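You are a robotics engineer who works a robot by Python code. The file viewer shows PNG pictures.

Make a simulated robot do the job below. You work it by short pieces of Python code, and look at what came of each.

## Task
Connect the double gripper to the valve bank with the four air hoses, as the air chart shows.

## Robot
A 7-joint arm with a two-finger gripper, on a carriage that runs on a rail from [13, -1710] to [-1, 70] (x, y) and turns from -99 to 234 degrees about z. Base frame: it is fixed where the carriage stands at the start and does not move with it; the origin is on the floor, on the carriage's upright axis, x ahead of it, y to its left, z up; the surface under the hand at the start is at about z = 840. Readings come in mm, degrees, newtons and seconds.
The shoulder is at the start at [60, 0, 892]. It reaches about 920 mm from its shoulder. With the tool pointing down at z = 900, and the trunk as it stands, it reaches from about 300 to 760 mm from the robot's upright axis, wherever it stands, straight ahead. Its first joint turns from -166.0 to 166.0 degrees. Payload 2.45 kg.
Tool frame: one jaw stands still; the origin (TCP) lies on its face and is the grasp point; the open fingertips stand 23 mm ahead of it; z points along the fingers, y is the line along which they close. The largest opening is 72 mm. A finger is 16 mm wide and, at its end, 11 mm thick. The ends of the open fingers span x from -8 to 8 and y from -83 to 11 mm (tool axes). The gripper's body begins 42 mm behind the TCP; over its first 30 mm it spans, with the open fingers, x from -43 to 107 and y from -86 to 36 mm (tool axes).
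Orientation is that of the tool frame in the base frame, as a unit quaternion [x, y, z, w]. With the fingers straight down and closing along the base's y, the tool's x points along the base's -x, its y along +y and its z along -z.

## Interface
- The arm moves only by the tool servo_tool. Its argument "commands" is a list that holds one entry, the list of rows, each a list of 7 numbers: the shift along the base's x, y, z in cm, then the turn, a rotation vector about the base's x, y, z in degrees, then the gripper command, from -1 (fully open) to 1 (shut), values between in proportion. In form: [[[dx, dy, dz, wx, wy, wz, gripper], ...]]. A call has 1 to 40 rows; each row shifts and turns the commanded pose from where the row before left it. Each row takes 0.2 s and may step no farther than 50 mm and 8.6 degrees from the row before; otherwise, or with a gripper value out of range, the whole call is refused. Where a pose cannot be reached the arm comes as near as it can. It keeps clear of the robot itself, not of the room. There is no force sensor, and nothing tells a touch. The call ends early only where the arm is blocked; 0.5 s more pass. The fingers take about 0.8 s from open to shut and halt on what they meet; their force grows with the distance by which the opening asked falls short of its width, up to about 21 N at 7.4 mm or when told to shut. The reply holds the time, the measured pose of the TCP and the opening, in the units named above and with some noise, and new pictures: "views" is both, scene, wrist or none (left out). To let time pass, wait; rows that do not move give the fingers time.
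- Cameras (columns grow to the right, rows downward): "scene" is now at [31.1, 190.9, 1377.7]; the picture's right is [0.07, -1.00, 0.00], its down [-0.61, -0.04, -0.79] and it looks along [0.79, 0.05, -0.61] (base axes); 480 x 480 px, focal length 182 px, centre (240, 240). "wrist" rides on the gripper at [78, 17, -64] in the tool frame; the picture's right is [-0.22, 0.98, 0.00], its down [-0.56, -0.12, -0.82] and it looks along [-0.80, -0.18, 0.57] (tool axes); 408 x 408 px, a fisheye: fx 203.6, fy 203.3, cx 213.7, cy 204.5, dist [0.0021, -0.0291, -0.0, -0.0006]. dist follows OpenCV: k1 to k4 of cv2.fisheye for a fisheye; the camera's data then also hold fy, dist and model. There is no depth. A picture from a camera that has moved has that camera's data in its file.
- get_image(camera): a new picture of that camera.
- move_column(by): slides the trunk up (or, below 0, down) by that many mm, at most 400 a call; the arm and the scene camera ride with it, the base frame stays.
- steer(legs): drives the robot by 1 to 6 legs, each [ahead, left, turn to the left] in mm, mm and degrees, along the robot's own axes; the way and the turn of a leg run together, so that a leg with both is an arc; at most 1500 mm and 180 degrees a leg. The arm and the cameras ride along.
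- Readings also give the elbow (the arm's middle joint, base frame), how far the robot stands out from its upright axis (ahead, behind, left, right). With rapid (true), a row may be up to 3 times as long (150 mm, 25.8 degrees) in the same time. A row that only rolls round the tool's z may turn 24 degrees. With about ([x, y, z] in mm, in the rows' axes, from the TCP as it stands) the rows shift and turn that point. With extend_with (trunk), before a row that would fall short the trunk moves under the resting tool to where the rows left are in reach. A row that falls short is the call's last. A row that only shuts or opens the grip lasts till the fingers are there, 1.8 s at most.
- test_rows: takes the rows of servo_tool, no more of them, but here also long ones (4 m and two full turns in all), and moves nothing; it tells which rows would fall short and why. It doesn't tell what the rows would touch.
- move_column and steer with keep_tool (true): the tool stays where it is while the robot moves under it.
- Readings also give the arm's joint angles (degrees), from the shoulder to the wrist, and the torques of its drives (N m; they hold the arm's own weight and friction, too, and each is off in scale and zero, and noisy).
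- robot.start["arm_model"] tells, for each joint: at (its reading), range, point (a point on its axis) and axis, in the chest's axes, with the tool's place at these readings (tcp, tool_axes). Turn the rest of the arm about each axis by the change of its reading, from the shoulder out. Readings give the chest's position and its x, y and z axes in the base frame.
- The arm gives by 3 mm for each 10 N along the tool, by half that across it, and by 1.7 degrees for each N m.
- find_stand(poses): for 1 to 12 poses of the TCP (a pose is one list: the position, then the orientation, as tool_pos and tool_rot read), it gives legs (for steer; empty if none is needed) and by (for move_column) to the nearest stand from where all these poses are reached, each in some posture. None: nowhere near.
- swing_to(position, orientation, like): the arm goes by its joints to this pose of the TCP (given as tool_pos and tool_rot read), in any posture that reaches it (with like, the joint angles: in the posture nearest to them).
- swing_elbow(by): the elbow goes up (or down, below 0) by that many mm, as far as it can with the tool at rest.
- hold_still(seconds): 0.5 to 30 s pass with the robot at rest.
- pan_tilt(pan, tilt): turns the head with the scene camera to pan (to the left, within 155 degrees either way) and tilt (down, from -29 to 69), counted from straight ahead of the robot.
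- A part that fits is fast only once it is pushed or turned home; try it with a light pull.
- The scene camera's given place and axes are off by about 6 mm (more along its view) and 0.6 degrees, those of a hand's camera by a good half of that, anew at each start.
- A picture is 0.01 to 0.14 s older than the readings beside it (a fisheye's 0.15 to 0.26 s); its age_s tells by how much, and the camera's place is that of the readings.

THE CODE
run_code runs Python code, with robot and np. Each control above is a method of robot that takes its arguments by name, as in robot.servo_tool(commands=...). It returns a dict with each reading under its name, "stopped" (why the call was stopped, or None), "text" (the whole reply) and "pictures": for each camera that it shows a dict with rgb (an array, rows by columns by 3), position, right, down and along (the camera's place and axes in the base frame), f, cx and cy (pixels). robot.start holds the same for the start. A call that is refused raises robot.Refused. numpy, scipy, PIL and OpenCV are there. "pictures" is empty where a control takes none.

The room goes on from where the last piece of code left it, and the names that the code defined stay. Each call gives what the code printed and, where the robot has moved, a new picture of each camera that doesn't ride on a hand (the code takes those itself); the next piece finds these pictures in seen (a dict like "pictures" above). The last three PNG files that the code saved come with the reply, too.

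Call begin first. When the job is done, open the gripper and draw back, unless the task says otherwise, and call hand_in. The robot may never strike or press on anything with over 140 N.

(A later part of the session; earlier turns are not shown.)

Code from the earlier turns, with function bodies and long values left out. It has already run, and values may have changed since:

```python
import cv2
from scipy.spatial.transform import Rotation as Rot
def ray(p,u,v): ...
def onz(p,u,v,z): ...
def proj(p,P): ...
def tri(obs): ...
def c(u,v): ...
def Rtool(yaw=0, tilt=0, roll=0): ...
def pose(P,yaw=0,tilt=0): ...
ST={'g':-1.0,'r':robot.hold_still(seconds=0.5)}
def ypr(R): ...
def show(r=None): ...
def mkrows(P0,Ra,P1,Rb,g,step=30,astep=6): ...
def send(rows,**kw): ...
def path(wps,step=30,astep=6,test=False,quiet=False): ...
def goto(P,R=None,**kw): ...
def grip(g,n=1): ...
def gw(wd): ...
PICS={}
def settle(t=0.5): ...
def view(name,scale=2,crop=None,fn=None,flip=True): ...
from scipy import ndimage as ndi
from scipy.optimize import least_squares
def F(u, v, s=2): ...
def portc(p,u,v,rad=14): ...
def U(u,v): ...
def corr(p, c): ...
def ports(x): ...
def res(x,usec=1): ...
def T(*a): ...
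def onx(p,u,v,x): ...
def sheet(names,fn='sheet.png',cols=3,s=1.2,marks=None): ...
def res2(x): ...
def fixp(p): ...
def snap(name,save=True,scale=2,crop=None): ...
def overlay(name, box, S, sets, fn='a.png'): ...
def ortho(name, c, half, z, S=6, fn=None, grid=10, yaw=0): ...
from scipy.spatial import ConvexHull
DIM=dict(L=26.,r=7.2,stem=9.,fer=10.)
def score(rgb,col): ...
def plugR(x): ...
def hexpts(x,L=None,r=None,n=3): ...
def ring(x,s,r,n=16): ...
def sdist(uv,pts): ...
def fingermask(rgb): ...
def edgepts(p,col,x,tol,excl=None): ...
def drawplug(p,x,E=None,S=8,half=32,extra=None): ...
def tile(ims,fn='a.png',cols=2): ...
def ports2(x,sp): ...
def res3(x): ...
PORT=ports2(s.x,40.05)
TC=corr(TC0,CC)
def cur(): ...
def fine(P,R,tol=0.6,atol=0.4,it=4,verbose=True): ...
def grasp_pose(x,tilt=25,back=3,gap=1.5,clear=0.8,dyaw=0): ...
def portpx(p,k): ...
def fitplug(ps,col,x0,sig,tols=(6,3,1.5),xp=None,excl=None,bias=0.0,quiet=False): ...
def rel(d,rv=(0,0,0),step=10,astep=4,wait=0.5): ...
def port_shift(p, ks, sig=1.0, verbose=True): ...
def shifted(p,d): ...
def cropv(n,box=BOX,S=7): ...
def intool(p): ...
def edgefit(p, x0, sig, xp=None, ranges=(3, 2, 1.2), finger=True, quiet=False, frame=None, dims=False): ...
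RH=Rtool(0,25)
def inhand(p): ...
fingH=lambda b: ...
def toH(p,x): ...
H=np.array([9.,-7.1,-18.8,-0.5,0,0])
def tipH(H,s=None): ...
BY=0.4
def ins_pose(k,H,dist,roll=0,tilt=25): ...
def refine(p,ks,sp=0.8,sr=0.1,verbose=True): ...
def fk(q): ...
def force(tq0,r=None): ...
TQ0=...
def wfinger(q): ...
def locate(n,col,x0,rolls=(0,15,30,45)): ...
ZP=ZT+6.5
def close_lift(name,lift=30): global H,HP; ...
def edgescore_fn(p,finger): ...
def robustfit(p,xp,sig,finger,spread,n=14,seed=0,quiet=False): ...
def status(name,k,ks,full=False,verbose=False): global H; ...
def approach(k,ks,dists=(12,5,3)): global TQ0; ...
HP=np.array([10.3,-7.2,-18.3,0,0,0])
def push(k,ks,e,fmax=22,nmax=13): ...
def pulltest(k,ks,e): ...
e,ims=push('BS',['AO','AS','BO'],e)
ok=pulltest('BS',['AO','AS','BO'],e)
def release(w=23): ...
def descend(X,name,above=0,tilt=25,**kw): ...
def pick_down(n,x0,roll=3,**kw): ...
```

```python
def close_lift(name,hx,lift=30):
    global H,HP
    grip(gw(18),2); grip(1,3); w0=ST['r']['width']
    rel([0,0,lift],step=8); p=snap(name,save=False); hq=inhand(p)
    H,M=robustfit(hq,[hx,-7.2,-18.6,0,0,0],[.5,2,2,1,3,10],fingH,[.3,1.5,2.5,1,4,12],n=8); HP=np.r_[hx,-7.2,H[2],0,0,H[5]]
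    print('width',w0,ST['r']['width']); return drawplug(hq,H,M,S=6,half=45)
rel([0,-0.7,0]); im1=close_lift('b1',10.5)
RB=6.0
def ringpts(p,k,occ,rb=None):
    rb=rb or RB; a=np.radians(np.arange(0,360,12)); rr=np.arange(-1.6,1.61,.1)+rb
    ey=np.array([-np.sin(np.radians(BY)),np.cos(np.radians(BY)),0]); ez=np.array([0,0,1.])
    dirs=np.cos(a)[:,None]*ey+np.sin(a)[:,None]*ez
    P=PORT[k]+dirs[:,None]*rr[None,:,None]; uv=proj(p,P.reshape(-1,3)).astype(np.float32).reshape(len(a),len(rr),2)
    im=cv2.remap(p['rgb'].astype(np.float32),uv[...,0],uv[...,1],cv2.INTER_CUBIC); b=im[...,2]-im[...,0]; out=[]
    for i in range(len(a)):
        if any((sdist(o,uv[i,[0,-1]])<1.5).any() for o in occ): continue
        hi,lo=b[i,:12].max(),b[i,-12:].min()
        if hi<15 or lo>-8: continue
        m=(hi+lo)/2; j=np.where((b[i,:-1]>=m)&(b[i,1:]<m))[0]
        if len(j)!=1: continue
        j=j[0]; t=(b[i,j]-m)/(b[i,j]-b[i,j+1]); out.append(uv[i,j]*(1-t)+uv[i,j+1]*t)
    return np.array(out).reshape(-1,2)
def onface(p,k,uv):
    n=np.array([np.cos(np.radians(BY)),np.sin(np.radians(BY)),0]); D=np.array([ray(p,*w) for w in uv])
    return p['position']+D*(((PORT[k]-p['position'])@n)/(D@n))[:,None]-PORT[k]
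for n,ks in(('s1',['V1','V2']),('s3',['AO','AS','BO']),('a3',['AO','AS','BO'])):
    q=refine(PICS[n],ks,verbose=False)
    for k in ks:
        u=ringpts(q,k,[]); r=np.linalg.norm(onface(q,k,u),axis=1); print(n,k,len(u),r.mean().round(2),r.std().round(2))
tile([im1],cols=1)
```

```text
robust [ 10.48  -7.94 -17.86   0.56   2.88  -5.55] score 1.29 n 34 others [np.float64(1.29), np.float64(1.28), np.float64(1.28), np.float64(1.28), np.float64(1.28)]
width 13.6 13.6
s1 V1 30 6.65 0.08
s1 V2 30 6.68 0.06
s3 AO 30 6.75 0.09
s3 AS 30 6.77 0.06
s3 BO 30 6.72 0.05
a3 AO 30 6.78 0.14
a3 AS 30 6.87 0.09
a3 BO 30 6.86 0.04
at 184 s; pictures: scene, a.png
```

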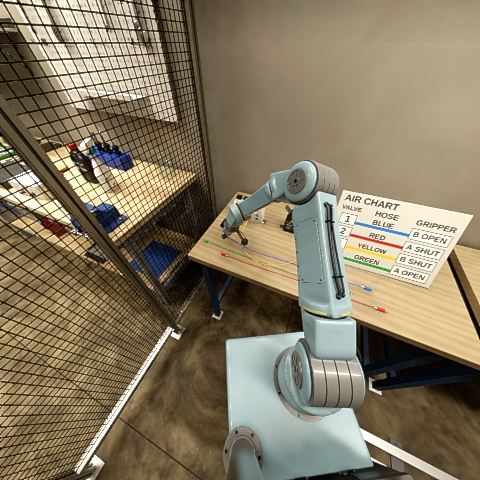

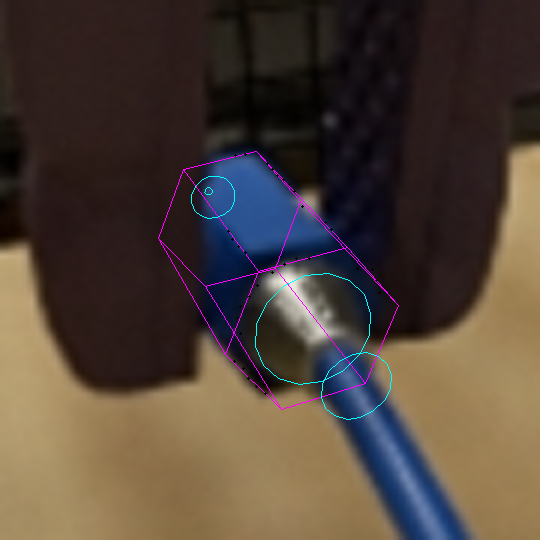

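```python
import inspect
def feat(rgb):
    a=(rgb.astype(np.float32)+8)**0.75/2.7; R,G,B=a[...,0],a[...,1],a[...,2]
    return np.ascontiguousarray(np.stack([(R-B)*1.1,(G-(R+B)/2)*1.3,(R+G+B)*.13],-1))
def edgefit(p,x0,sig,xp=None,ranges=(3,2,1.2),finger=True,quiet=False,frame=None,dims=False):
    x=np.array(x0,float); xp=np.array(x0 if xp is None else xp,float); sig=np.array(sig,float)
    img=feat(p['rgb'])
    co=[ndi.spline_filter(img[...,c],3) for c in range(3)]
    def samp(uv): return np.stack([ndi.map_coordinates(c,[uv[...,1],uv[...,0]],order=3,prefilter=False,mode='nearest') for c in co],-1)
    t=np.radians(np.arange(6)*60); L,r=DIM['L'],DIM['r']
    V=np.array([[s,np.cos(a),np.sin(a)] for s in(-.5,.5) for a in t])
    for rg in ranges:
        Rm=plugR(x); cam=Rm.inv().apply(p['position']-x[:3])
        fv=[cam[1]*np.cos(a+np.pi/6)+cam[2]*np.sin(a+np.pi/6)>r*np.cos(np.pi/6) for a in t]
        rear=cam[0]<-L/2; front=cam[0]>L/2
        ed=[]
        for k in range(6):
            if fv[k] or fv[k-1]: ed.append((k,k+6,12))
            if fv[k] or rear: ed.append((k,(k+1)%6,6))
            if fv[k] or front: ed.append((6+k,6+(k+1)%6,8))
        A=np.array([V[i]+(V[j]-V[i])*s for i,j,n in ed for s in np.linspace(.15,.85,n)]); D=np.array([V[j]-V[i] for i,j,n in ed for s in range(n)])
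        W=lambda y,A,L=L,r=r: plugR(y).apply(A*[L,r,r])+y[:3]
        uv=proj(p,W(x,A)); tn=proj(p,W(x,A+D*.02))-uv; tn/=np.linalg.norm(tn,axis=1)[:,None]; nr=np.stack([-tn[:,1],tn[:,0]],1)
        ok=np.ones(len(uv),bool)
        if rear: ok&=sdist(proj(p,np.vstack([ring(x,-L/2,5.0),ring(x,-L/2-10,3),ring(x,-L/2-25,2.5)])),uv)>0.7
        if finger is not False:
            fb=np.array([[a,b,c] for a in(-8,8) for b in(-.3,11) for c in(-30,0,23)],float)
            if finger is not True: fb=finger(fb)
            ok&=sdist(proj(p,fb),uv)>1.5
        o=np.arange(-rg,rg+.01,.1); Q=uv[:,None]+o[None,:,None]*nr[:,None]
        g=np.linalg.norm(samp(Q+.5*nr[:,None])-samp(Q-.5*nr[:,None]),axis=-1)
        g2=g*np.exp(-.5*(o/(rg*1.0))**2)[None] if rg>1.5 else g
        i=g2.argmax(1); gm=g[np.arange(len(i)),i]; ok&=(i>0)&(i<len(o)-1)&(gm>0.3)
        M=(uv+o[i][:,None]*nr)[ok]; N=nr[ok]; A2=A[ok]; w=np.clip(gm[ok]/1.5,.3,1)
        def raw_(y): return ((proj(p,W(y,A2,*(y[6:] if dims else ())))-M)*N).sum(1)
        def f(y):
            z=raw_(y)/0.3; z=np.sign(z)*np.sqrt(np.log1p(z*z)+1e-12)*w*.7
            return np.r_[z,(y[:6]-xp)/sig]
        s=least_squares(f,np.r_[x,L,r] if dims else x); x=s.x[:6]
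    if not quiet: print('edgefit',s.x,'n',len(M),'med',round(float(np.median(np.abs(raw_(s.x)))),2),'sd',np.sqrt(np.diag(np.linalg.pinv(s.jac.T@s.jac))))
    return x,M
def edgescore_fn(p,finger):
    img=feat(p['rgb'])
    t=np.radians(np.arange(6)*60); V=np.array([[s,np.cos(a),np.sin(a)] for s in(-.5,.5) for a in t]); L,r=DIM['L'],DIM['r']
    fb=finger(np.array([[a,b,c] for a in(-8,8) for b in(-.3,11) for c in(-30,0,23)],float)); fe=ConvexHull(proj(p,fb)).equations
    def samp(uv): return cv2.remap(img,uv[None,:,0].astype(np.float32),uv[None,:,1].astype(np.float32),cv2.INTER_CUBIC)[0]
    def sc(x):
        Rm=plugR(x).as_matrix(); cam=Rm.T@(p['position']-x[:3])
        fv=[cam[1]*np.cos(a+np.pi/6)+cam[2]*np.sin(a+np.pi/6)>r*np.cos(np.pi/6) for a in t]; rear=cam[0]<-L/2
        ed=[]
        for k in range(6):
            if fv[k] or fv[k-1]: ed.append((k,k+6,10))
            if fv[k] or rear: ed.append((k,(k+1)%6,6))
            if fv[k]: ed.append((6+k,6+(k+1)%6,8))
        A=np.array([V[i]+(V[j]-V[i])*s for i,j,n in ed for s in np.linspace(.15,.85,n)]); D=np.array([V[j]-V[i] for i,j,n in ed for s in range(n)])
        W=lambda A:(A*[L,r,r])@Rm.T+x[:3]
        uv=proj(p,W(A)); tn=proj(p,W(A+D*.02))-uv; tn/=np.linalg.norm(tn,axis=1)[:,None]; nr=np.stack([-tn[:,1],tn[:,0]],1)
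        ok=(uv@fe[:,:2].T+fe[:,2]).max(1)>1.5
        g=np.linalg.norm(samp(uv+.6*nr)-samp(uv-.6*nr),axis=1); g2=np.linalg.norm(samp(uv+.6*tn)-samp(uv-.6*tn),axis=1)
        return float(np.sum(np.minimum(np.maximum(g-.5*g2,0),3)[ok])/(ok.sum()+8))
    return sc
ims=[]
for n in('d3','b1','a3','i3','q4','p7'):
    hq=inhand(PICS[n]); h,M=robustfit(hq,[10.3,-7.2,-18.5,0,0,0],[.5,2,2,1.5,3,8],fingH,[.3,1.5,2.5,2,4,10],n=8); ims.append(drawplug(hq,h,M,S=8,half=32))
tile(ims,cols=3)
```

```text
robust [ 10.36  -8.72 -18.48   0.79   1.75  -3.58] score 1.66 n 43 others [1.66, 1.66, 1.55, 1.54, 1.53]
robust [ 10.52  -7.66 -17.52   0.53   3.37  -3.15] score 1.54 n 36 others [1.53, 1.53, 1.53, 1.51, 1.42]
robust [ 10.04  -7.72 -18.6   -0.13   4.7    4.01] score 1.59 n 36 others [1.58, 1.55, 1.55, 1.49, 1.36]
robust [  9.93  -7.43 -18.92  -1.75   0.7   -5.02] score 1.85 n 58 others [1.85, 1.77, 1.77, 1.72, 1.57]
robust [ 10.32  -8.16 -18.39  -0.4   -0.28  -9.74] score 1.91 n 43 others [1.82, 1.81, 1.75, 1.71, 1.7]
robust [  9.99  -7.95 -19.37  -1.09   1.92  -5.08] score 1.92 n 58 others [1.91, 1.9, 1.85, 1.84, 1.84]
at 184 s; pictures: a.png
```

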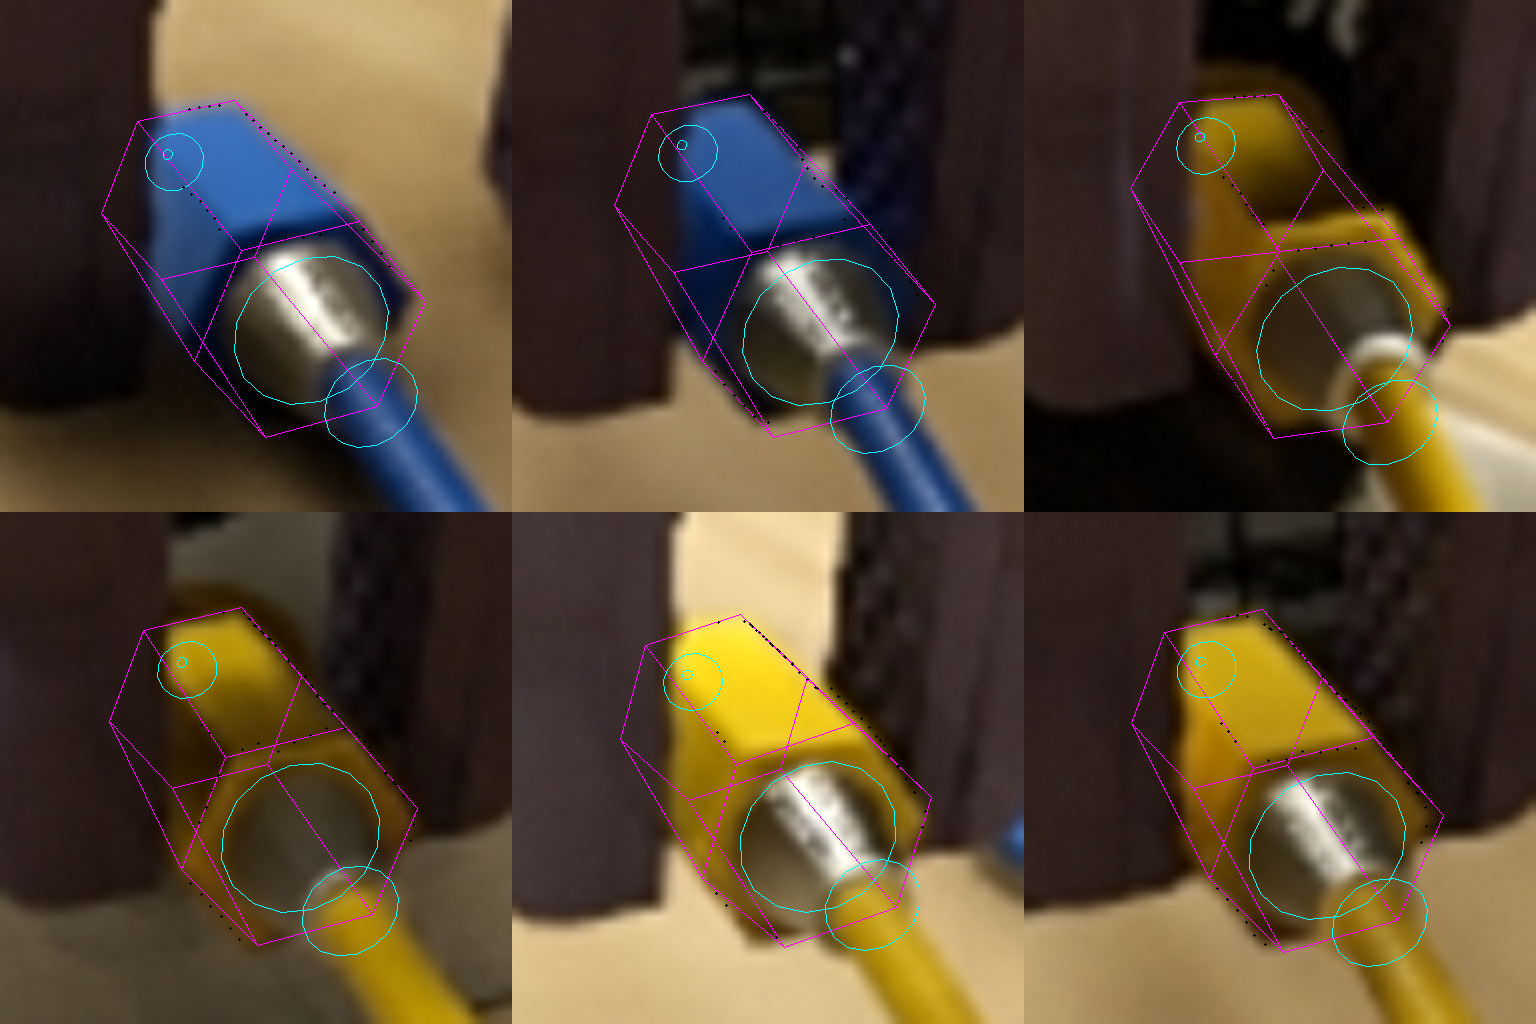

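```python
def feat(rgb): return np.ascontiguousarray((rgb.astype(np.float32)+4)**0.62/2.0)
ims=[]
for n in('d3','b1','a3','i3','q4','p7'):
    hq=inhand(PICS[n]); h,M=robustfit(hq,[10.3,-7.2,-18.5,0,0,0],[.5,2,2,.7,.6,3],fingH,[.3,1.5,2.5,.5,.5,3],n=8); ims.append(drawplug(hq,h,M,S=8,half=32))
tile(ims,cols=3)
```

```text
robust [ 10.56  -8.15 -18.17   0.09  -0.15   0.74] score 1.88 n 47 others [1.88, 1.88, 1.87, 1.87, 1.87]
robust [ 10.38  -7.24 -17.25  -0.15   0.37  -2.56] score 1.47 n 33 others [1.47, 1.46, 1.46, 1.44, 1.44]
robust [ 10.03  -7.5  -17.96  -0.02   0.33   0.31] score 1.65 n 37 others [1.65, 1.65, 1.65, 1.65, 1.64]
robust [  9.91  -7.13 -19.28  -0.63   0.44  -1.21] score 1.61 n 41 others [1.61, 1.61, 1.61, 1.61, 1.61]
robust [ 10.06  -7.52 -18.55   0.37   0.03  -0.17] score 1.81 n 37 others [1.81, 1.81, 1.81, 1.81, 1.81]
robust [ 10.09  -7.33 -19.46  -0.55   0.29  -0.09] score 2.01 n 43 others [2.01, 2.01, 2.01, 2.01, 2.0]
at 184 s; pictures: a.png
```

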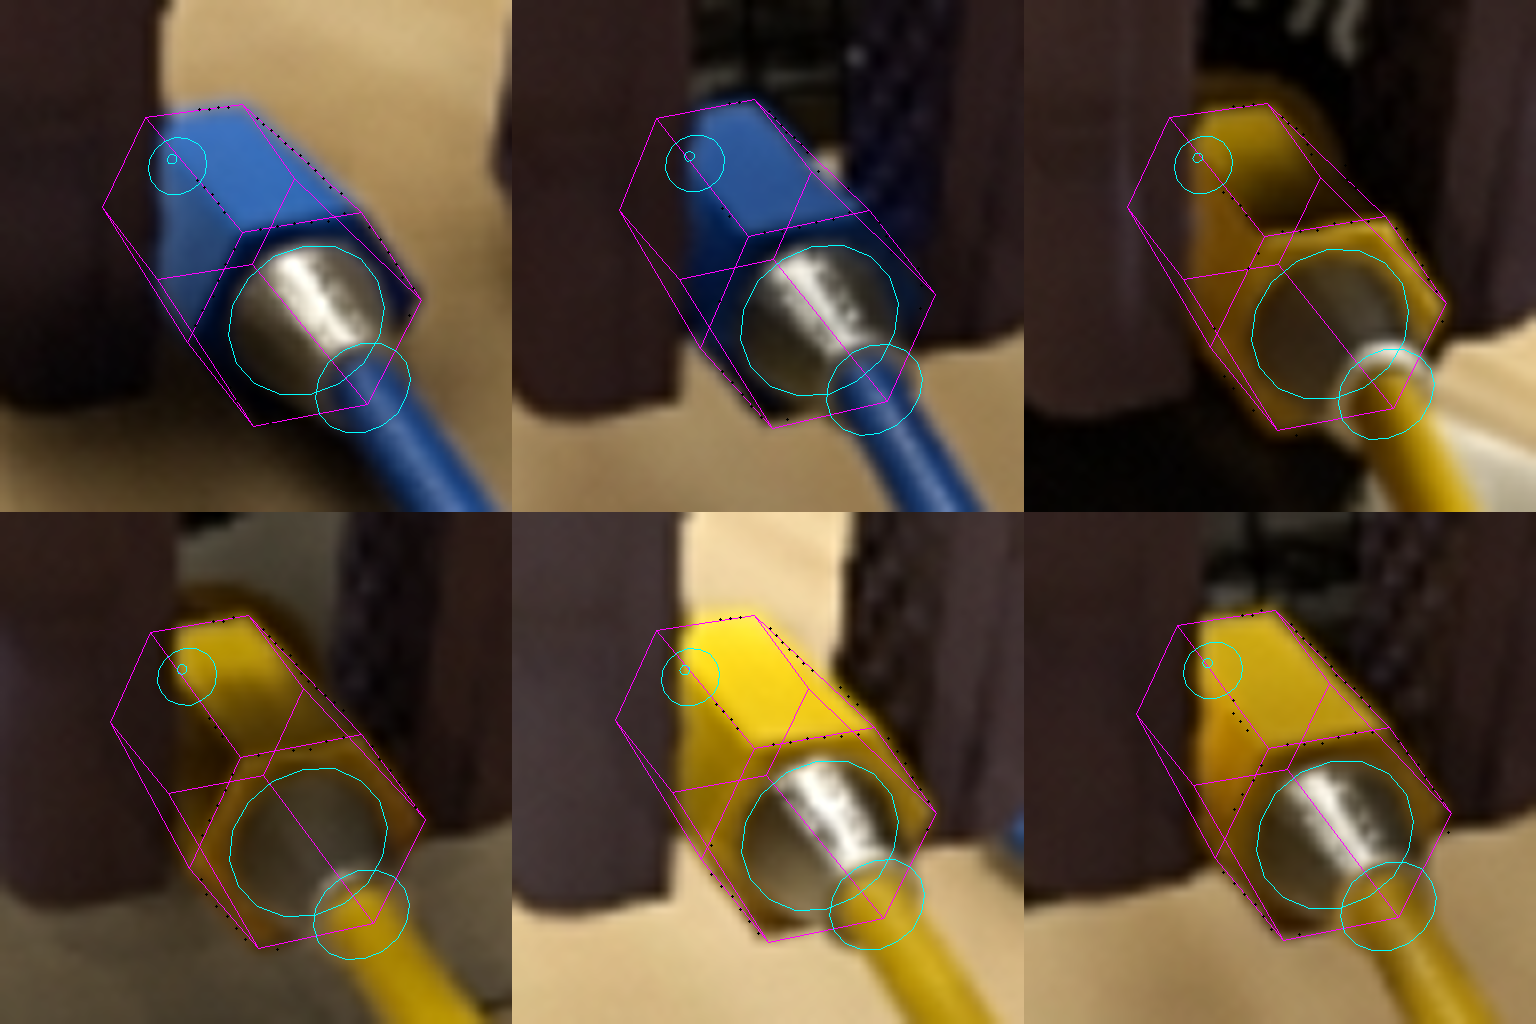

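```python
RB=6.72; FILLED={'V3','BS'}
def occluders(p):
    w=ST['r']['width']; o=[]
    o.append(proj(TC,[[a,b,c] for a in(-8,8) for b in(-.5,13) for c in(-30,0,23)]))
    o.append(proj(TC,[[a,-w-b,c] for a in(-8,8) for b in(-.5,12) for c in(-30,0,23)]+[[a,-w-17,c] for a in(-8,8) for c in(-30,3)]))
    if w<16: o.append(proj(inhand(p),hexpts(H,r=8)))
    for k in FILLED: o.append(proj(p,hexpts(np.r_[PORT[k]-[18,0,0],BY,0,0],L=38,r=8)))
    return o
def refine(p,ks,sp=0.8,sr=0.1,verbose=True):
    def mk(d):
        q=dict(p); Rd=Rot.from_rotvec(d[3:],degrees=True); q['position']=p['position']+d[:3]
        for k in('right','down','along'): q[k]=Rd.apply(p[k])
        q['R']=Rd*p['R']; q['P']=q['position']-q['R'].apply(TC['position']); return q
    d=np.zeros(6)
    for it in range(3):
        q=mk(d); occ=occluders(q); m={k:ringpts(q,k,occ,RB) for k in ks}; m={k:u for k,u in m.items() if len(u)>=4}
        if not m: print('  no rings'); return p
        def f(d):
            q=mk(d); z=np.concatenate([np.linalg.norm(onface(q,k,u),axis=1)-RB for k,u in m.items()])/0.3
            z=np.sign(z)*np.sqrt(2*(np.sqrt(1+z*z)-1)+1e-12)
            return np.r_[z,d[:3]/sp,d[3:]/sr]
        s=least_squares(f,d); d=s.x
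    if verbose: print('  refine',d,{k:len(u) for k,u in m.items()},'rms',np.sqrt(np.mean(s.fun[:-6]**2)).round(2)*.3)
    return mk(d)
HS=[.3,1.5,2,.7,.7,4]
def status(name,k,ks,full=False,verbose=False):
    global H
    p=snap(name,save=False); hq=inhand(p)
    if full: h,M=robustfit(hq,HP,HS,fingH,[.2,1.5,2.5,.5,.7,4],n=8)
    else: h,M=edgefit(hq,H,HS,xp=HP,finger=fingH,ranges=(1.5,1.2),quiet=True)
    H=h; q=refine(p,ks,verbose=verbose) if ks else p; PICS[name]=q
    Rw=q['R']*RH.inv(); tip=q['P']+Rw.apply(tipH(h)); e=tip-PORT[k]
    ax=(Rw*plugR(h)).as_euler('ZYX',degrees=True); ST['ang']=np.array([ax[0]-BY,-ax[1]])
    print(name,'tip-port',e,'yaw,pitch',ST['ang'],'P',q['P'],'H',h,'w',ST['r']['width'])
    im=drawplug(hq,h,M,S=6,half=45,extra=Rw.inv().apply(PORT[k]-q['P'])[None])
    return e,im
HP=np.array([11.2,-7.3,-17.7,0,0,0]); H=HP.copy()
Pi,Ri=ins_pose('V1',HP,28); Pe,_=ins_pose('V1',HP,-18)
wp=[([490,570,900],Rtool(50,25)),([545,Pi[1],896],Rtool(10,25)),(Pi,Ri)]
path(wp+[(Pe,Ri)],test=True)
```

```text
every row is in reach
at 184 s; pictures: scene
```

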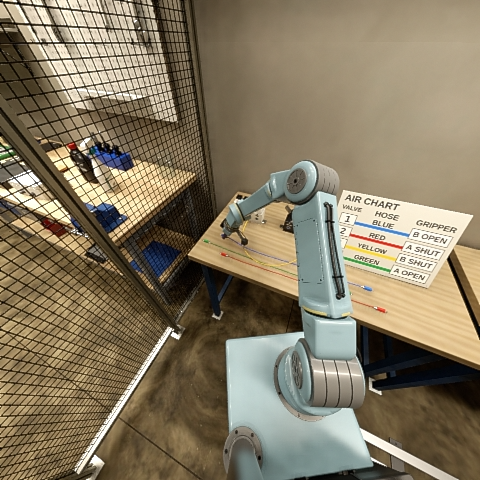

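```python
path(wp,step=12,astep=4); settle()
e,ims=approach('V1',['V2','V4']); tile(ims); view('a1')
```

```text
t 189.5 pos [575.8, 583.8, 889.8] yaw/tilt/roll [ 0.7  24.71 -0.04] w 13.6 stop None 
   q [-28.9, 62.6, -23.5, 64.3, -8.2, 44.7, 35.4] tq [-1.0, -26.61, -4.61, -9.29, -0.19, -0.36, -0.02] elb [263.6, 409.0, 1197.0]
robust [ 11.29  -7.09 -17.72   0.34  -0.09  -2.65] score 1.63 n 35 others [1.62, 1.61, 1.61, 1.61, 1.61]
  refine [ 0.39  0.07 -0.87  0.04  0.02  0.03] {'V4': 20} rms 0.126
a0 tip-port [-29.23   3.39  -0.55] yaw,pitch [ 0.68 -0.21] P [573.91 584.24 890.28] H [ 11.29  -7.09 -17.72   0.34  -0.09  -2.65] w 13.6
  refine [ 0.67  0.21  0.03  0.   -0.01  0.05] {'V4': 19} rms 0.111
a1 tip-port [-9.55 -1.42  0.82] yaw,pitch [ 0.7  -0.17] P [593.67 579.34 891.45] H [ 11.23  -6.98 -17.54   0.29   0.05  -3.16] w 13.6
  refine [ 0.71  0.23  0.06  0.   -0.01  0.05] {'V4': 18} rms 0.11399999999999999
a1 tip-port [-6.56  0.9  -0.32] yaw,pitch [0.44 0.03] P [596.7  581.84 890.21] H [ 11.19  -7.08 -17.51   0.     0.28  -2.43] w 13.6
  refine [ 1.02  0.79 -0.82  0.04  0.01  0.08] {'V4': 16} rms 0.12299999999999998
a1 tip-port [-2.76 -1.86  0.66] yaw,pitch [0.56 0.19] P [600.44 579.02 891.16] H [ 11.23  -7.08 -17.54   0.11   0.36  -2.27] w 13.6
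at 194 s; pictures: scene, a.png, a1.png
```

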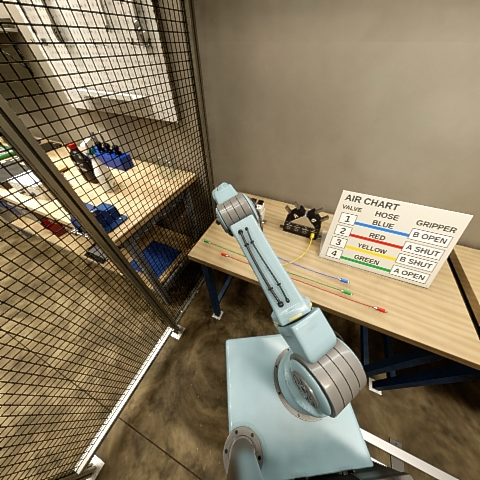

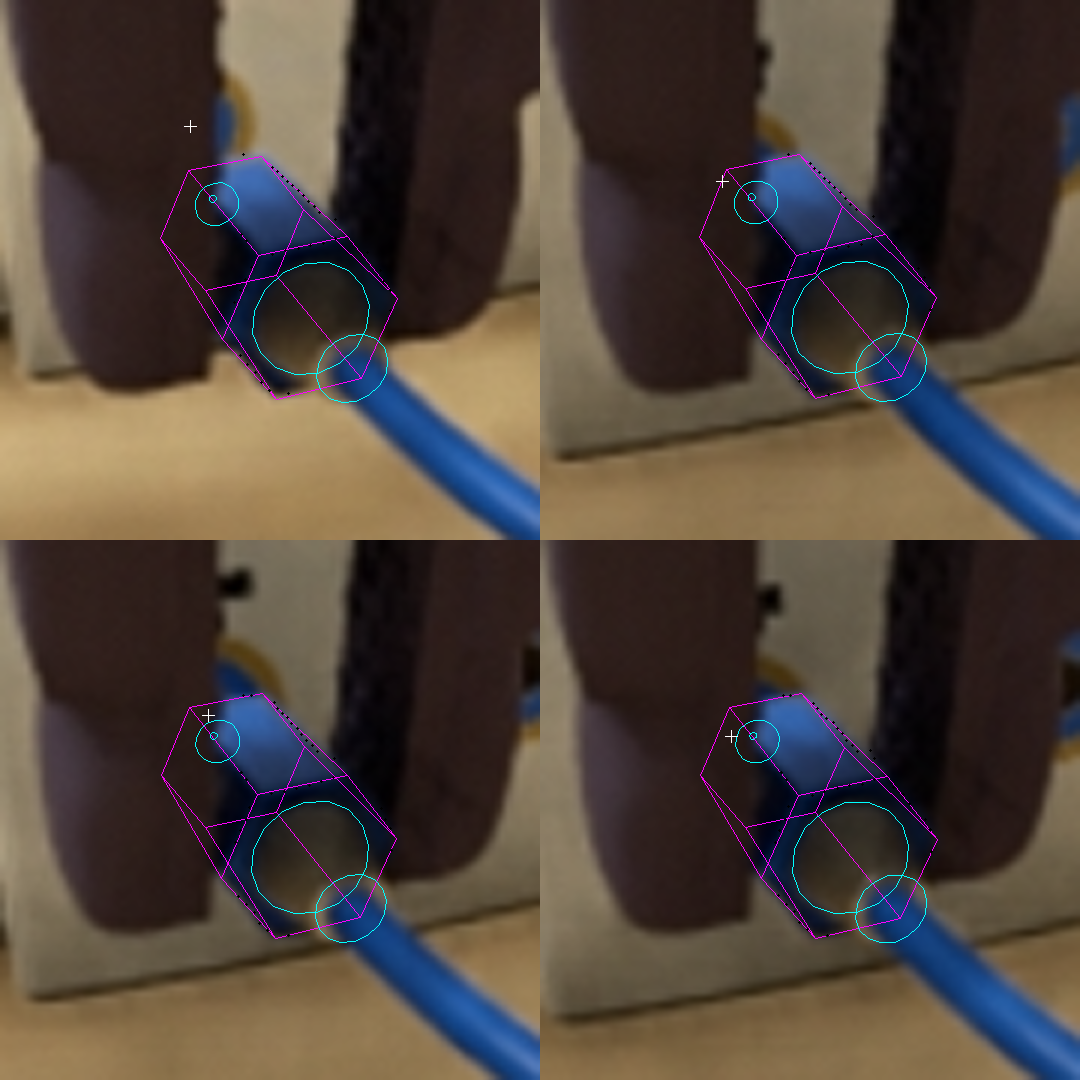

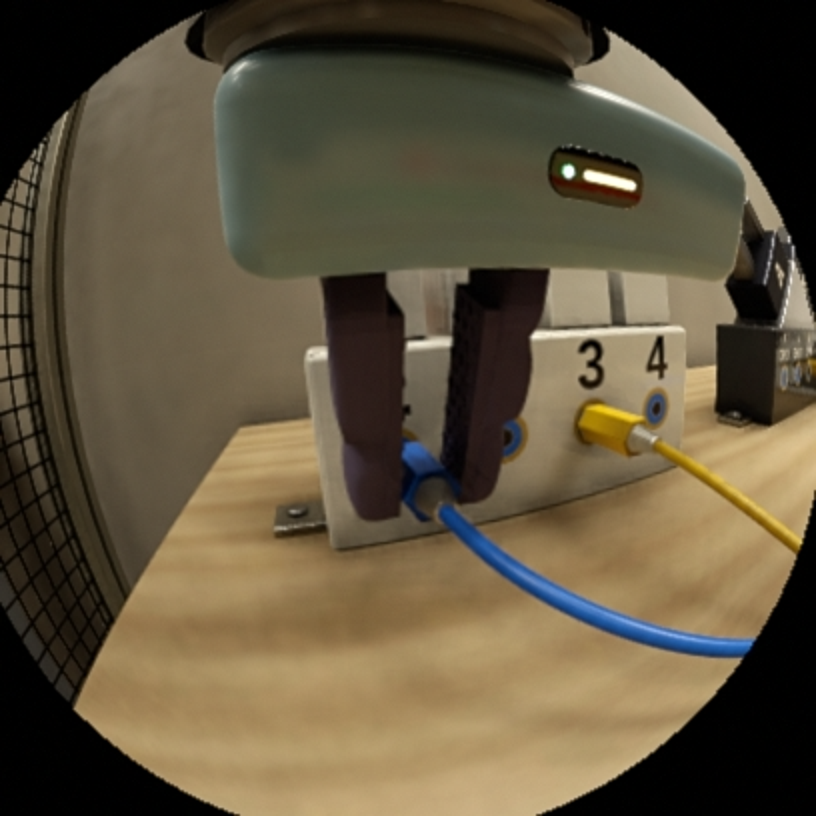

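```python
MF=[np.array([F(*a) for a in [(456,285),(470,268),(549,268),(545,310),(528,400),(520,418),(504,428),(445,428)]]),np.array([F(*a) for a in [(445,420),(504,420),(501,470),(492,495),(470,503),(440,470)]])]
def occluders(p):
    w=ST['r']['width']; o=[]
    o.append(proj(TC,[[a,b,c] for a in(-8,8) for b in(-.5,13) for c in(-30,0,23)]))
    if w<16: o+=MF; o.append(proj(inhand(p),hexpts(H,r=8)))
    else: o.append(proj(TC,[[a,-w-b,c] for a in(-8,8) for b in(-.5,12) for c in(-30,0,23)]+[[a,-w-17,c] for a in(-8,8) for c in(-30,3)]))
    for k in FILLED: o.append(proj(p,hexpts(np.r_[PORT[k]-[18,0,0],BY,0,0],L=38,r=8)))
    return o
def centre(k,ks,dist=3,tol=0.6,n=6,gain=.55):
    e,im=status('a1',k,ks,verbose=True); tq=[ST['r']['joint torques']]
    for i in range(n):
        if np.hypot(e[1],e[2])<tol and abs(e[0]+dist)<1.8: break
        rel(np.array([-dist-e[0],-e[1],-e[2]])*gain); tq.append(ST['r']['joint torques'])
        e,im=status('a1',k,ks,verbose=True)
    return e,im
e,im=centre('V1',['V2','V4']); tile([im],cols=1)
```

```text
refine [ 0.55  1.55 -0.45  0.11  0.    0.03] {'V2': 11, 'V4': 16} rms 0.135
a1 tip-port [-3.26 -1.1   1.05] yaw,pitch [0.48 0.02] P [599.97 579.73 891.53] H [ 11.21  -7.01 -17.45   0.08   0.17  -2.4 ] w 13.6
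  refine [ 0.89  1.02  0.48  0.08 -0.03  0.03] {'V2': 11, 'V4': 14} rms 0.11399999999999999
a1 tip-port [-2.21 -0.38 -1.3 ] yaw,pitch [ 0.41 -0.07] P [601.05 580.49 889.3 ] H [ 11.21  -7.01 -17.52   0.08   0.18  -1.84] w 13.6
  refine [ 0.97  0.78 -0.52  0.11  0.01  0.04] {'V2': 12, 'V4': 14} rms 0.111
a1 tip-port [-2.4  -0.29  0.22] yaw,pitch [ 0.37 -0.05] P [600.84 580.64 890.78] H [ 11.21  -7.05 -17.5    0.04   0.16  -2.44] w 13.6
at 196 s; pictures: scene, a.png
```

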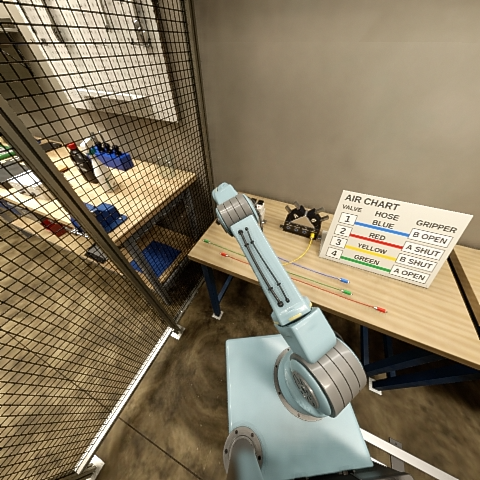

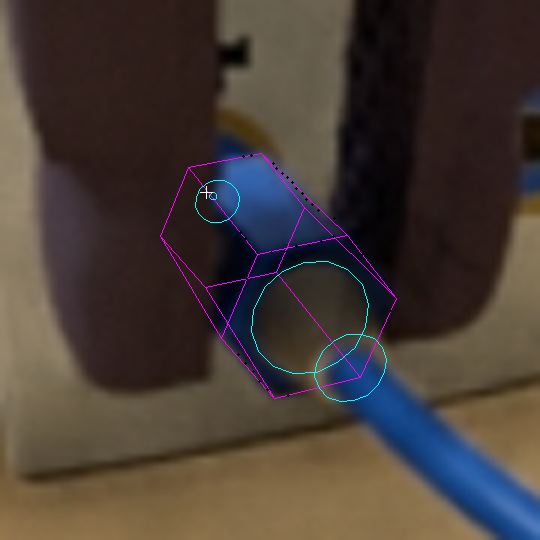

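```python
def push(k,ks,e,fmax=21,nmax=13):
    ims=[]; cmd=e[0]
    for i in range(nmax):
        c=e[0]<-1.5
        rel([2,-e[1]*.4*c,-e[2]*.4*c]); cmd+=2; f=force(TQ0); print('cmd %.1f F'%cmd,f,end=' ')
        e,im=status('a2',k,ks); ims.append(im)
        if f[0]>fmax or (f[0]>17 and e[0]<3) or np.abs(f[1:]).max()>14 or cmd-e[0]>9: break
    ST['cmd']=cmd; return e,ims
e,ims=push('V1',['V2','V4'],e); tile(ims[-2:])
if e[0]>7.5: ok=pulltest('V1',['V2','V4'],e)
```

```text
cmd -0.4 F [ 1.94  0.21 -0.7 ] a2 tip-port [-0.45  0.57  0.71] yaw,pitch [0.1  0.01] P [602.82 581.68 891.2 ] H [ 11.18  -7.13 -17.46  -0.23   0.2   -2.38] w 13.6
cmd 1.6 F [ 4.04  0.98 -0.2 ] a2 tip-port [0.53 0.64 0.62] yaw,pitch [-0.08 -0.18] P [603.86 581.88 891.21] H [ 11.17  -7.18 -17.46  -0.4    0.15  -2.36] w 13.6
cmd 3.6 F [6.49 0.66 0.22] a2 tip-port [2.54 0.16 0.59] yaw,pitch [-0.29 -0.14] P [605.87 581.49 891.23] H [ 11.19  -7.2  -17.49  -0.56   0.3   -1.82] w 13.6
cmd 5.6 F [ 9.09  1.33 -0.2 ] a2 tip-port [2.91 0.34 0.64] yaw,pitch [-0.25 -0.22] P [606.28 581.65 891.29] H [ 11.18  -7.21 -17.45  -0.54   0.28  -1.81] w 13.6
cmd 7.6 F [12.01  2.86 -0.86] a2 tip-port [3.78 0.25 0.42] yaw,pitch [-0.36 -0.41] P [607.26 581.69 891.16] H [ 11.14  -7.22 -17.46  -0.48   0.26  -1.96] w 13.6
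cmd 9.6 F [14.75  3.26 -1.81] a2 tip-port [4.46 0.24 0.55] yaw,pitch [-0.42 -0.63] P [607.98 581.64 891.32] H [ 11.13  -7.18 -17.37  -0.54   0.13  -1.27] w 13.6
cmd 11.6 F [11.02  1.93 -0.8 ] a2 tip-port [7.33 0.31 0.55] yaw,pitch [-0.23 -0.61] P [610.8  581.57 891.29] H [ 11.16  -7.16 -17.35  -0.54   0.15  -1.62] w 13.6
cmd 13.6 F [13.41  1.93 -1.63] a2 tip-port [8.42 0.27 0.57] yaw,pitch [-0.38 -0.41] P [611.92 581.64 891.25] H [ 11.13  -7.19 -17.38  -0.59   0.33  -1.59] w 13.6
cmd 15.6 F [19.38  4.33 -2.78] a2 tip-port [ 8.93 -0.02  0.29] yaw,pitch [-0.56 -0.57] P [612.49 581.51 891.07] H [ 11.12  -7.21 -17.4   -0.55   0.26  -1.9 ] w 13.6
cmd 17.6 F [25.51  7.03 -3.  ] a2 tip-port [8.92 0.05 0.23] yaw,pitch [-0.79 -0.71] P [612.58 581.73 891.13] H [ 11.12  -7.24 -17.42  -0.71   0.42  -1.85] w 13.6
cmd 9.4 F [ 3.89  0.85 -1.72] a3 tip-port [8.95 0.05 0.42] yaw,pitch [-0.6   0.23] P [612.35 581.51 890.78] H [ 11.1   -7.19 -17.39  -0.76   0.5   -1.04] w 13.6
cmd 7.4 F [-2.4  -1.79  0.44] a3 tip-port [8.67 0.15 0.39] yaw,pitch [-0.3   0.25] P [612.   581.45 890.76] H [ 11.1   -7.2  -17.42  -0.74   0.44  -1.54] w 13.6
cmd 5.9 F [-5.62 -4.48  1.3 ] a3 tip-port [8.92 0.03 0.32] yaw,pitch [-0.2   0.46] P [612.15 581.25 890.5 ] H [ 11.1   -7.18 -17.36  -0.72   0.34  -1.77] w 13.6
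held [ 0.25 -3.25  0.02]
at 209 s; pictures: scene, a.png
```

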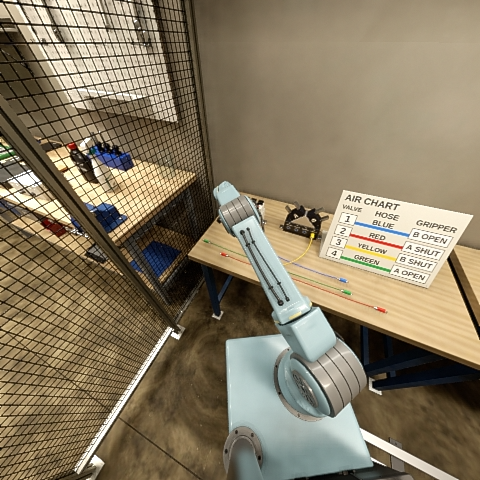

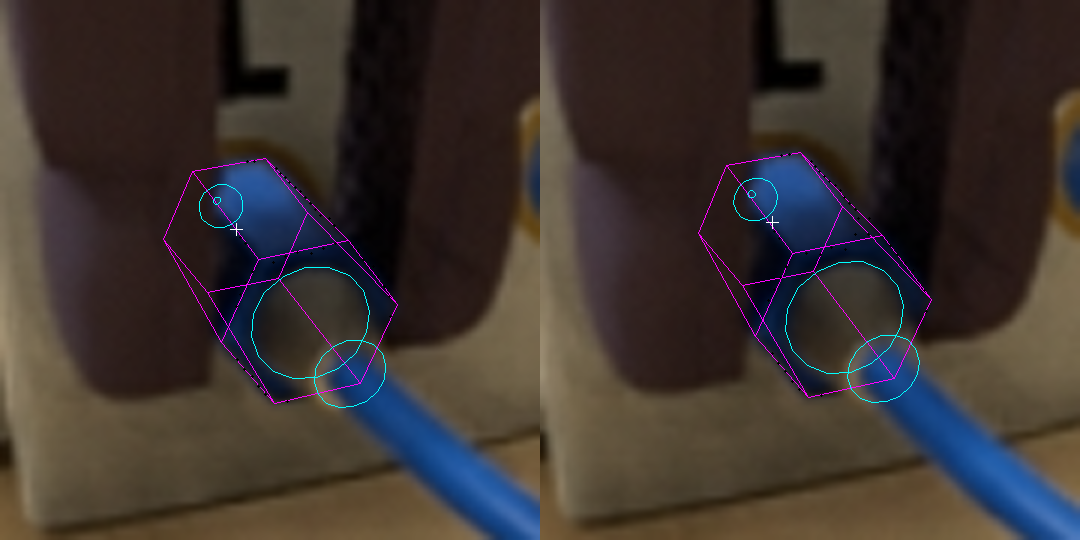

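```python
release(); FILLED.add('V1'); rel([-25,0,15],step=10); snap('s5')
sc=robot.get_image(camera='scene')['pictures']['scene']; Pb=onz(sc,343,280,ZP); print(Pb)
grip(gw(28),1)
path([([500,450,980],Rtool(0,10)),([470,150,980],Rtool(-70,0)),([Pb[0]-5,Pb[1]-30,930],Rtool(-90,0))]); settle(); snap('b2')
ortho('b2',(Pb[0]-10,Pb[1]),100,ZP,S=4,fn='a.png',grid=20);
```

```text
[452.33   4.27 846.8 ]
t 220.3 pos [445.5, -20.9, 929.5] yaw/tilt/roll [-89.51   0.08  -0.08] w 27.7 stop None 
   q [20.0, 32.7, -33.3, 123.9, 23.7, 37.6, 31.3] tq [0.01, -15.71, -4.44, -6.4, -0.12, 0.1, -0.01] elb [298.8, 116.4, 1364.8]
at 221 s; pictures: scene, s5.png, b2.png, a.png
```

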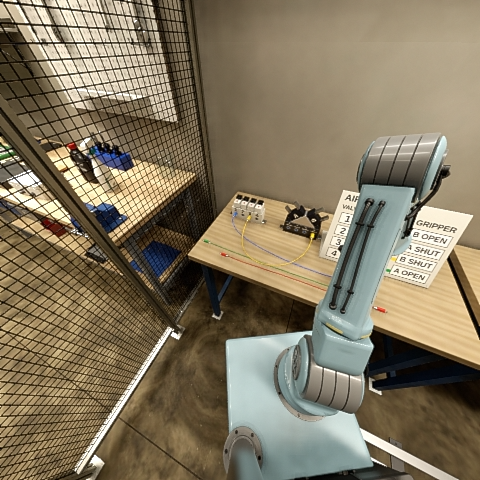

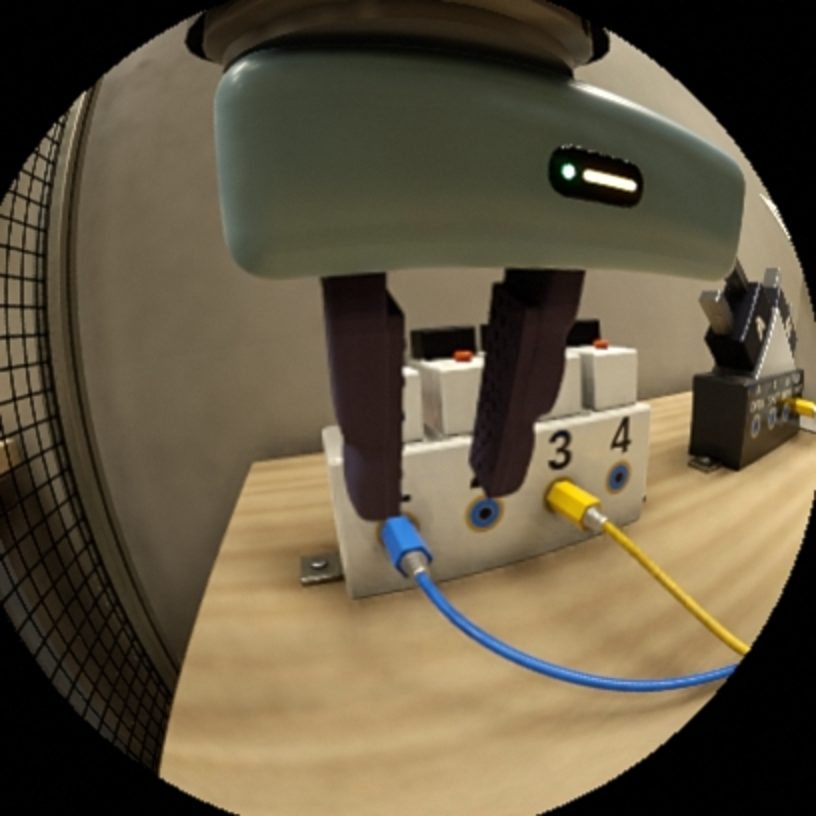

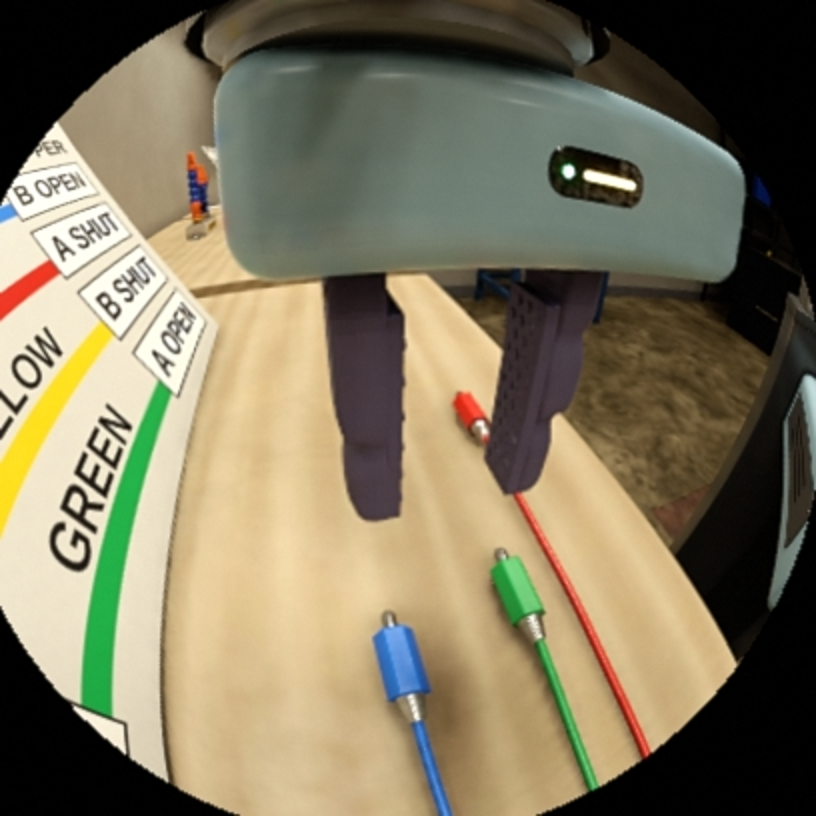

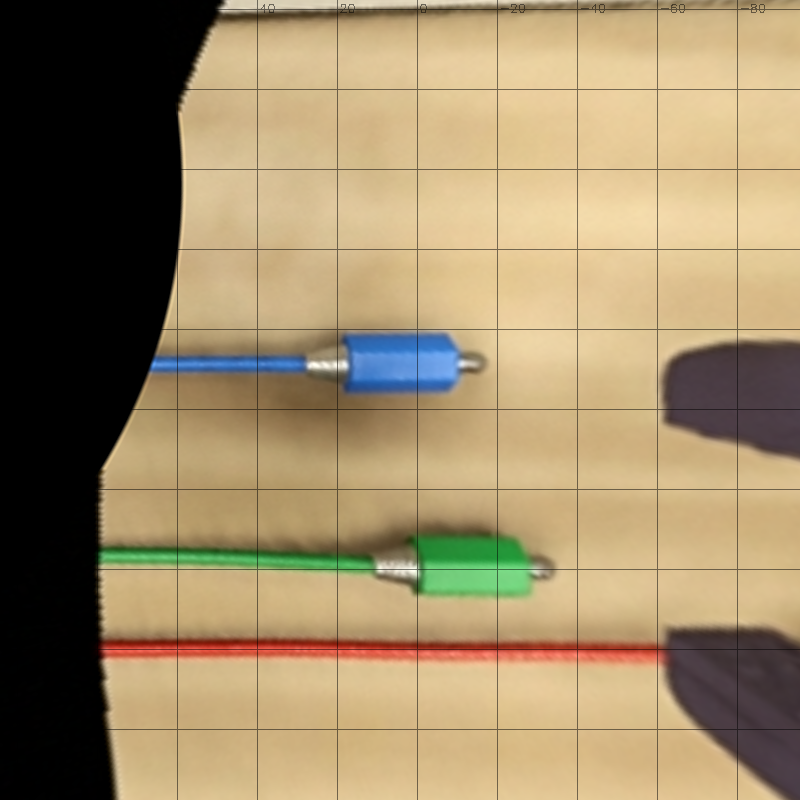

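```python
d,rv,x=pick_down('b2',[451.5,4.7,ZP,-90,0,0])
```

```text
robust [451.52   5.59 846.74 -88.98   0.13   3.71] score 1.82 n 88 others [1.82, 1.82, 1.82, 1.82, 1.82]
t 222.5 pos [459.8, 17.6, 881.4] yaw/tilt/roll [-89.57  25.15   0.07] w 27.7 stop None 
   q [-6.5, 48.5, -48.2, 125.6, 22.9, 21.9, 56.6] tq [0.09, -16.89, -7.41, -4.23, -0.17, -0.15, -0.08] elb [327.8, 263.9, 1293.1]
robust [450.08   3.79 845.71 -89.46   0.23   1.09] score 2.11 n 70 others [2.11, 2.11, 2.11, 2.11, 2.11]
 move [ -1.9   -0.83 -13.41] [-0.06  0.08  0.11] P [460.87  16.34 881.65] tool [459.8, 17.7, 881.8]
[-0.28  0.25 -0.9 ]
robust [450.09   3.27 845.51 -89.37   0.43   0.72] score 1.9 n 50 others [1.9, 1.9, 1.9, 1.9, 1.9]
 move [ 0.64  0.16 -5.03] [-0.16  0.08 -0.3 ] P [458.33  14.85 869.36] tool [458.0, 16.5, 869.6]
[-0.66  0.82 -5.78]
robust [451.41   2.73 845.12 -89.61   0.47   0.32] score 1.88 n 50 others [1.88, 1.88, 1.88, 1.88, 1.88]
 move [ 0.16  0.24 -0.34] [ 0.02  0.01 -0.12] P [460.17  14.19 863.99] tool [458.9, 16.3, 864.0]
at 226 s; pictures: scene, a.png
```

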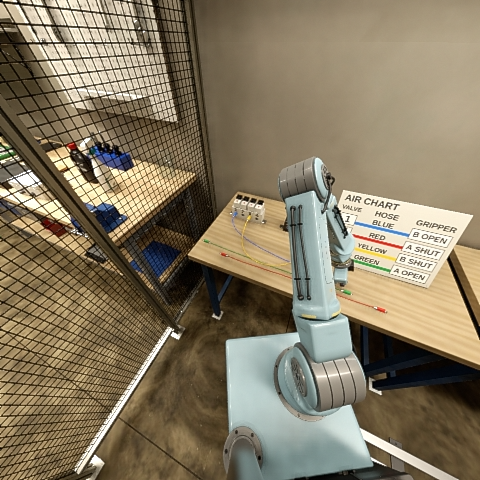

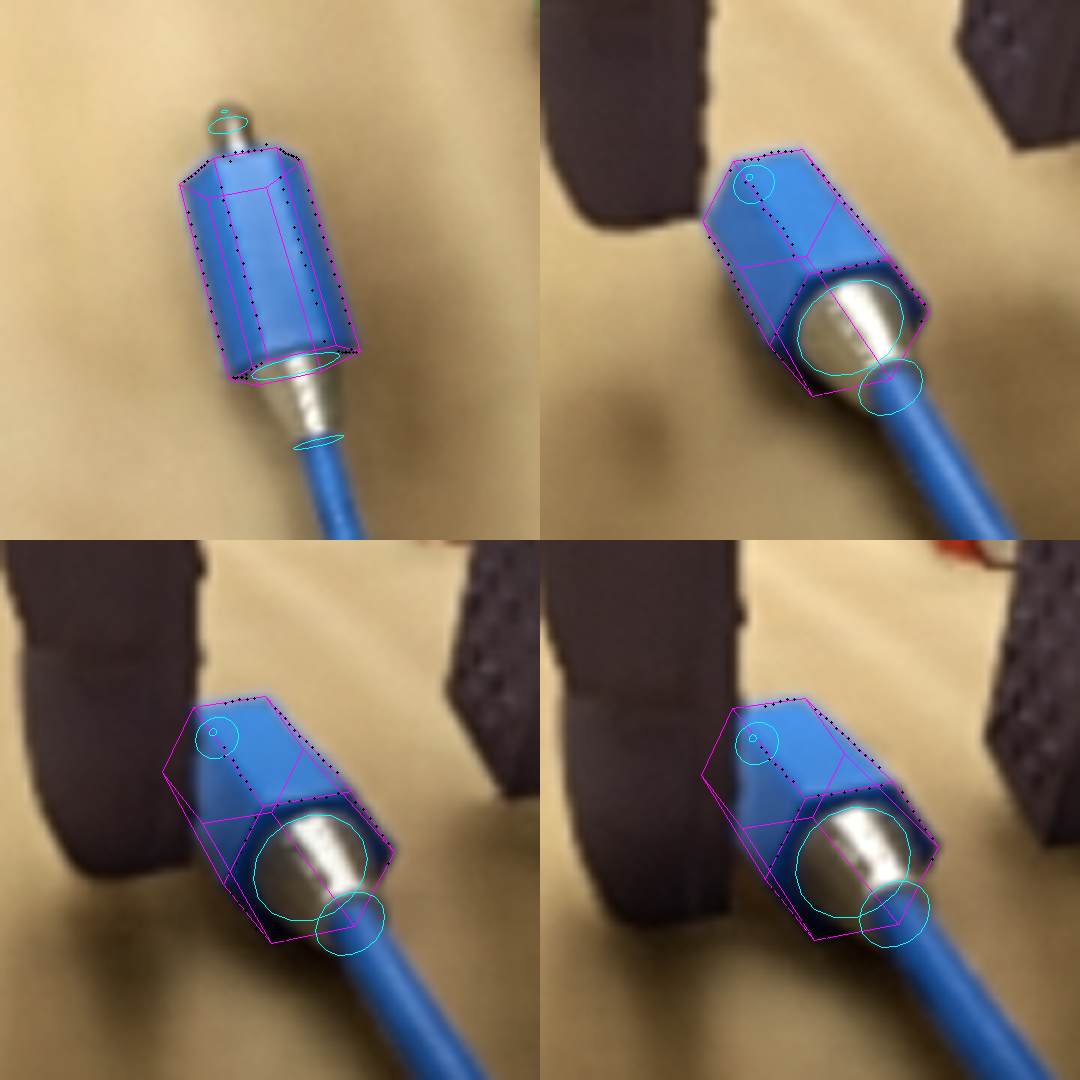

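```python
def close_lift(name,hx,lift=30):
    global H,HP
    grip(gw(18),2); grip(1,3); w0=ST['r']['width']
    rel([0,0,lift],step=8); p=snap(name,save=False); hq=inhand(p)
    H,M=robustfit(hq,[hx,-7.2,-18.4,0,0,0],[.4,2,2,.7,.7,4],fingH,[.3,1.5,2.5,.5,.7,4],n=8); HP=np.r_[hx,-7.2,H[2],0,0,0]
    print('width',w0,ST['r']['width']); return drawplug(hq,H,M,S=6,half=45)
rel([0,0,0.6]); im1=close_lift('b3',11.0)
Pi,Ri=ins_pose('BO',HP,28,roll=-20); print(Pi)
wp=[([455,70,910],Rtool(-60,25)),([460,150,915],Rtool(-25,25)),([500,215,910],Rtool(0,25,-10)),([540,Pi[1],Pi[2]+12],Ri),(Pi,Ri)]
path(wp,test=True)
path(wp[:4],step=12,astep=4); settle(); snap('b4'); tile([im1],cols=1)
```

```text
robust [ 10.81  -7.62 -18.53   0.12   0.5   -1.43] score 1.91 n 38 others [1.91, 1.91, 1.91, 1.91, 1.91]
width 13.6 13.6
[578.15 216.66 887.74]
every row is in reach
t 235.9 pos [540.4, 216.9, 900.7] yaw/tilt/roll [  0.47  25.25 -20.05] w 13.6 stop None 
   q [-22.9, 46.0, -39.6, 117.8, -5.5, 8.6, 22.5] tq [-0.82, -17.59, -7.8, -6.15, -0.11, -0.1, -0.1] elb [262.0, 327.9, 1304.0]
at 236 s; pictures: scene, b4.png, a.png
```

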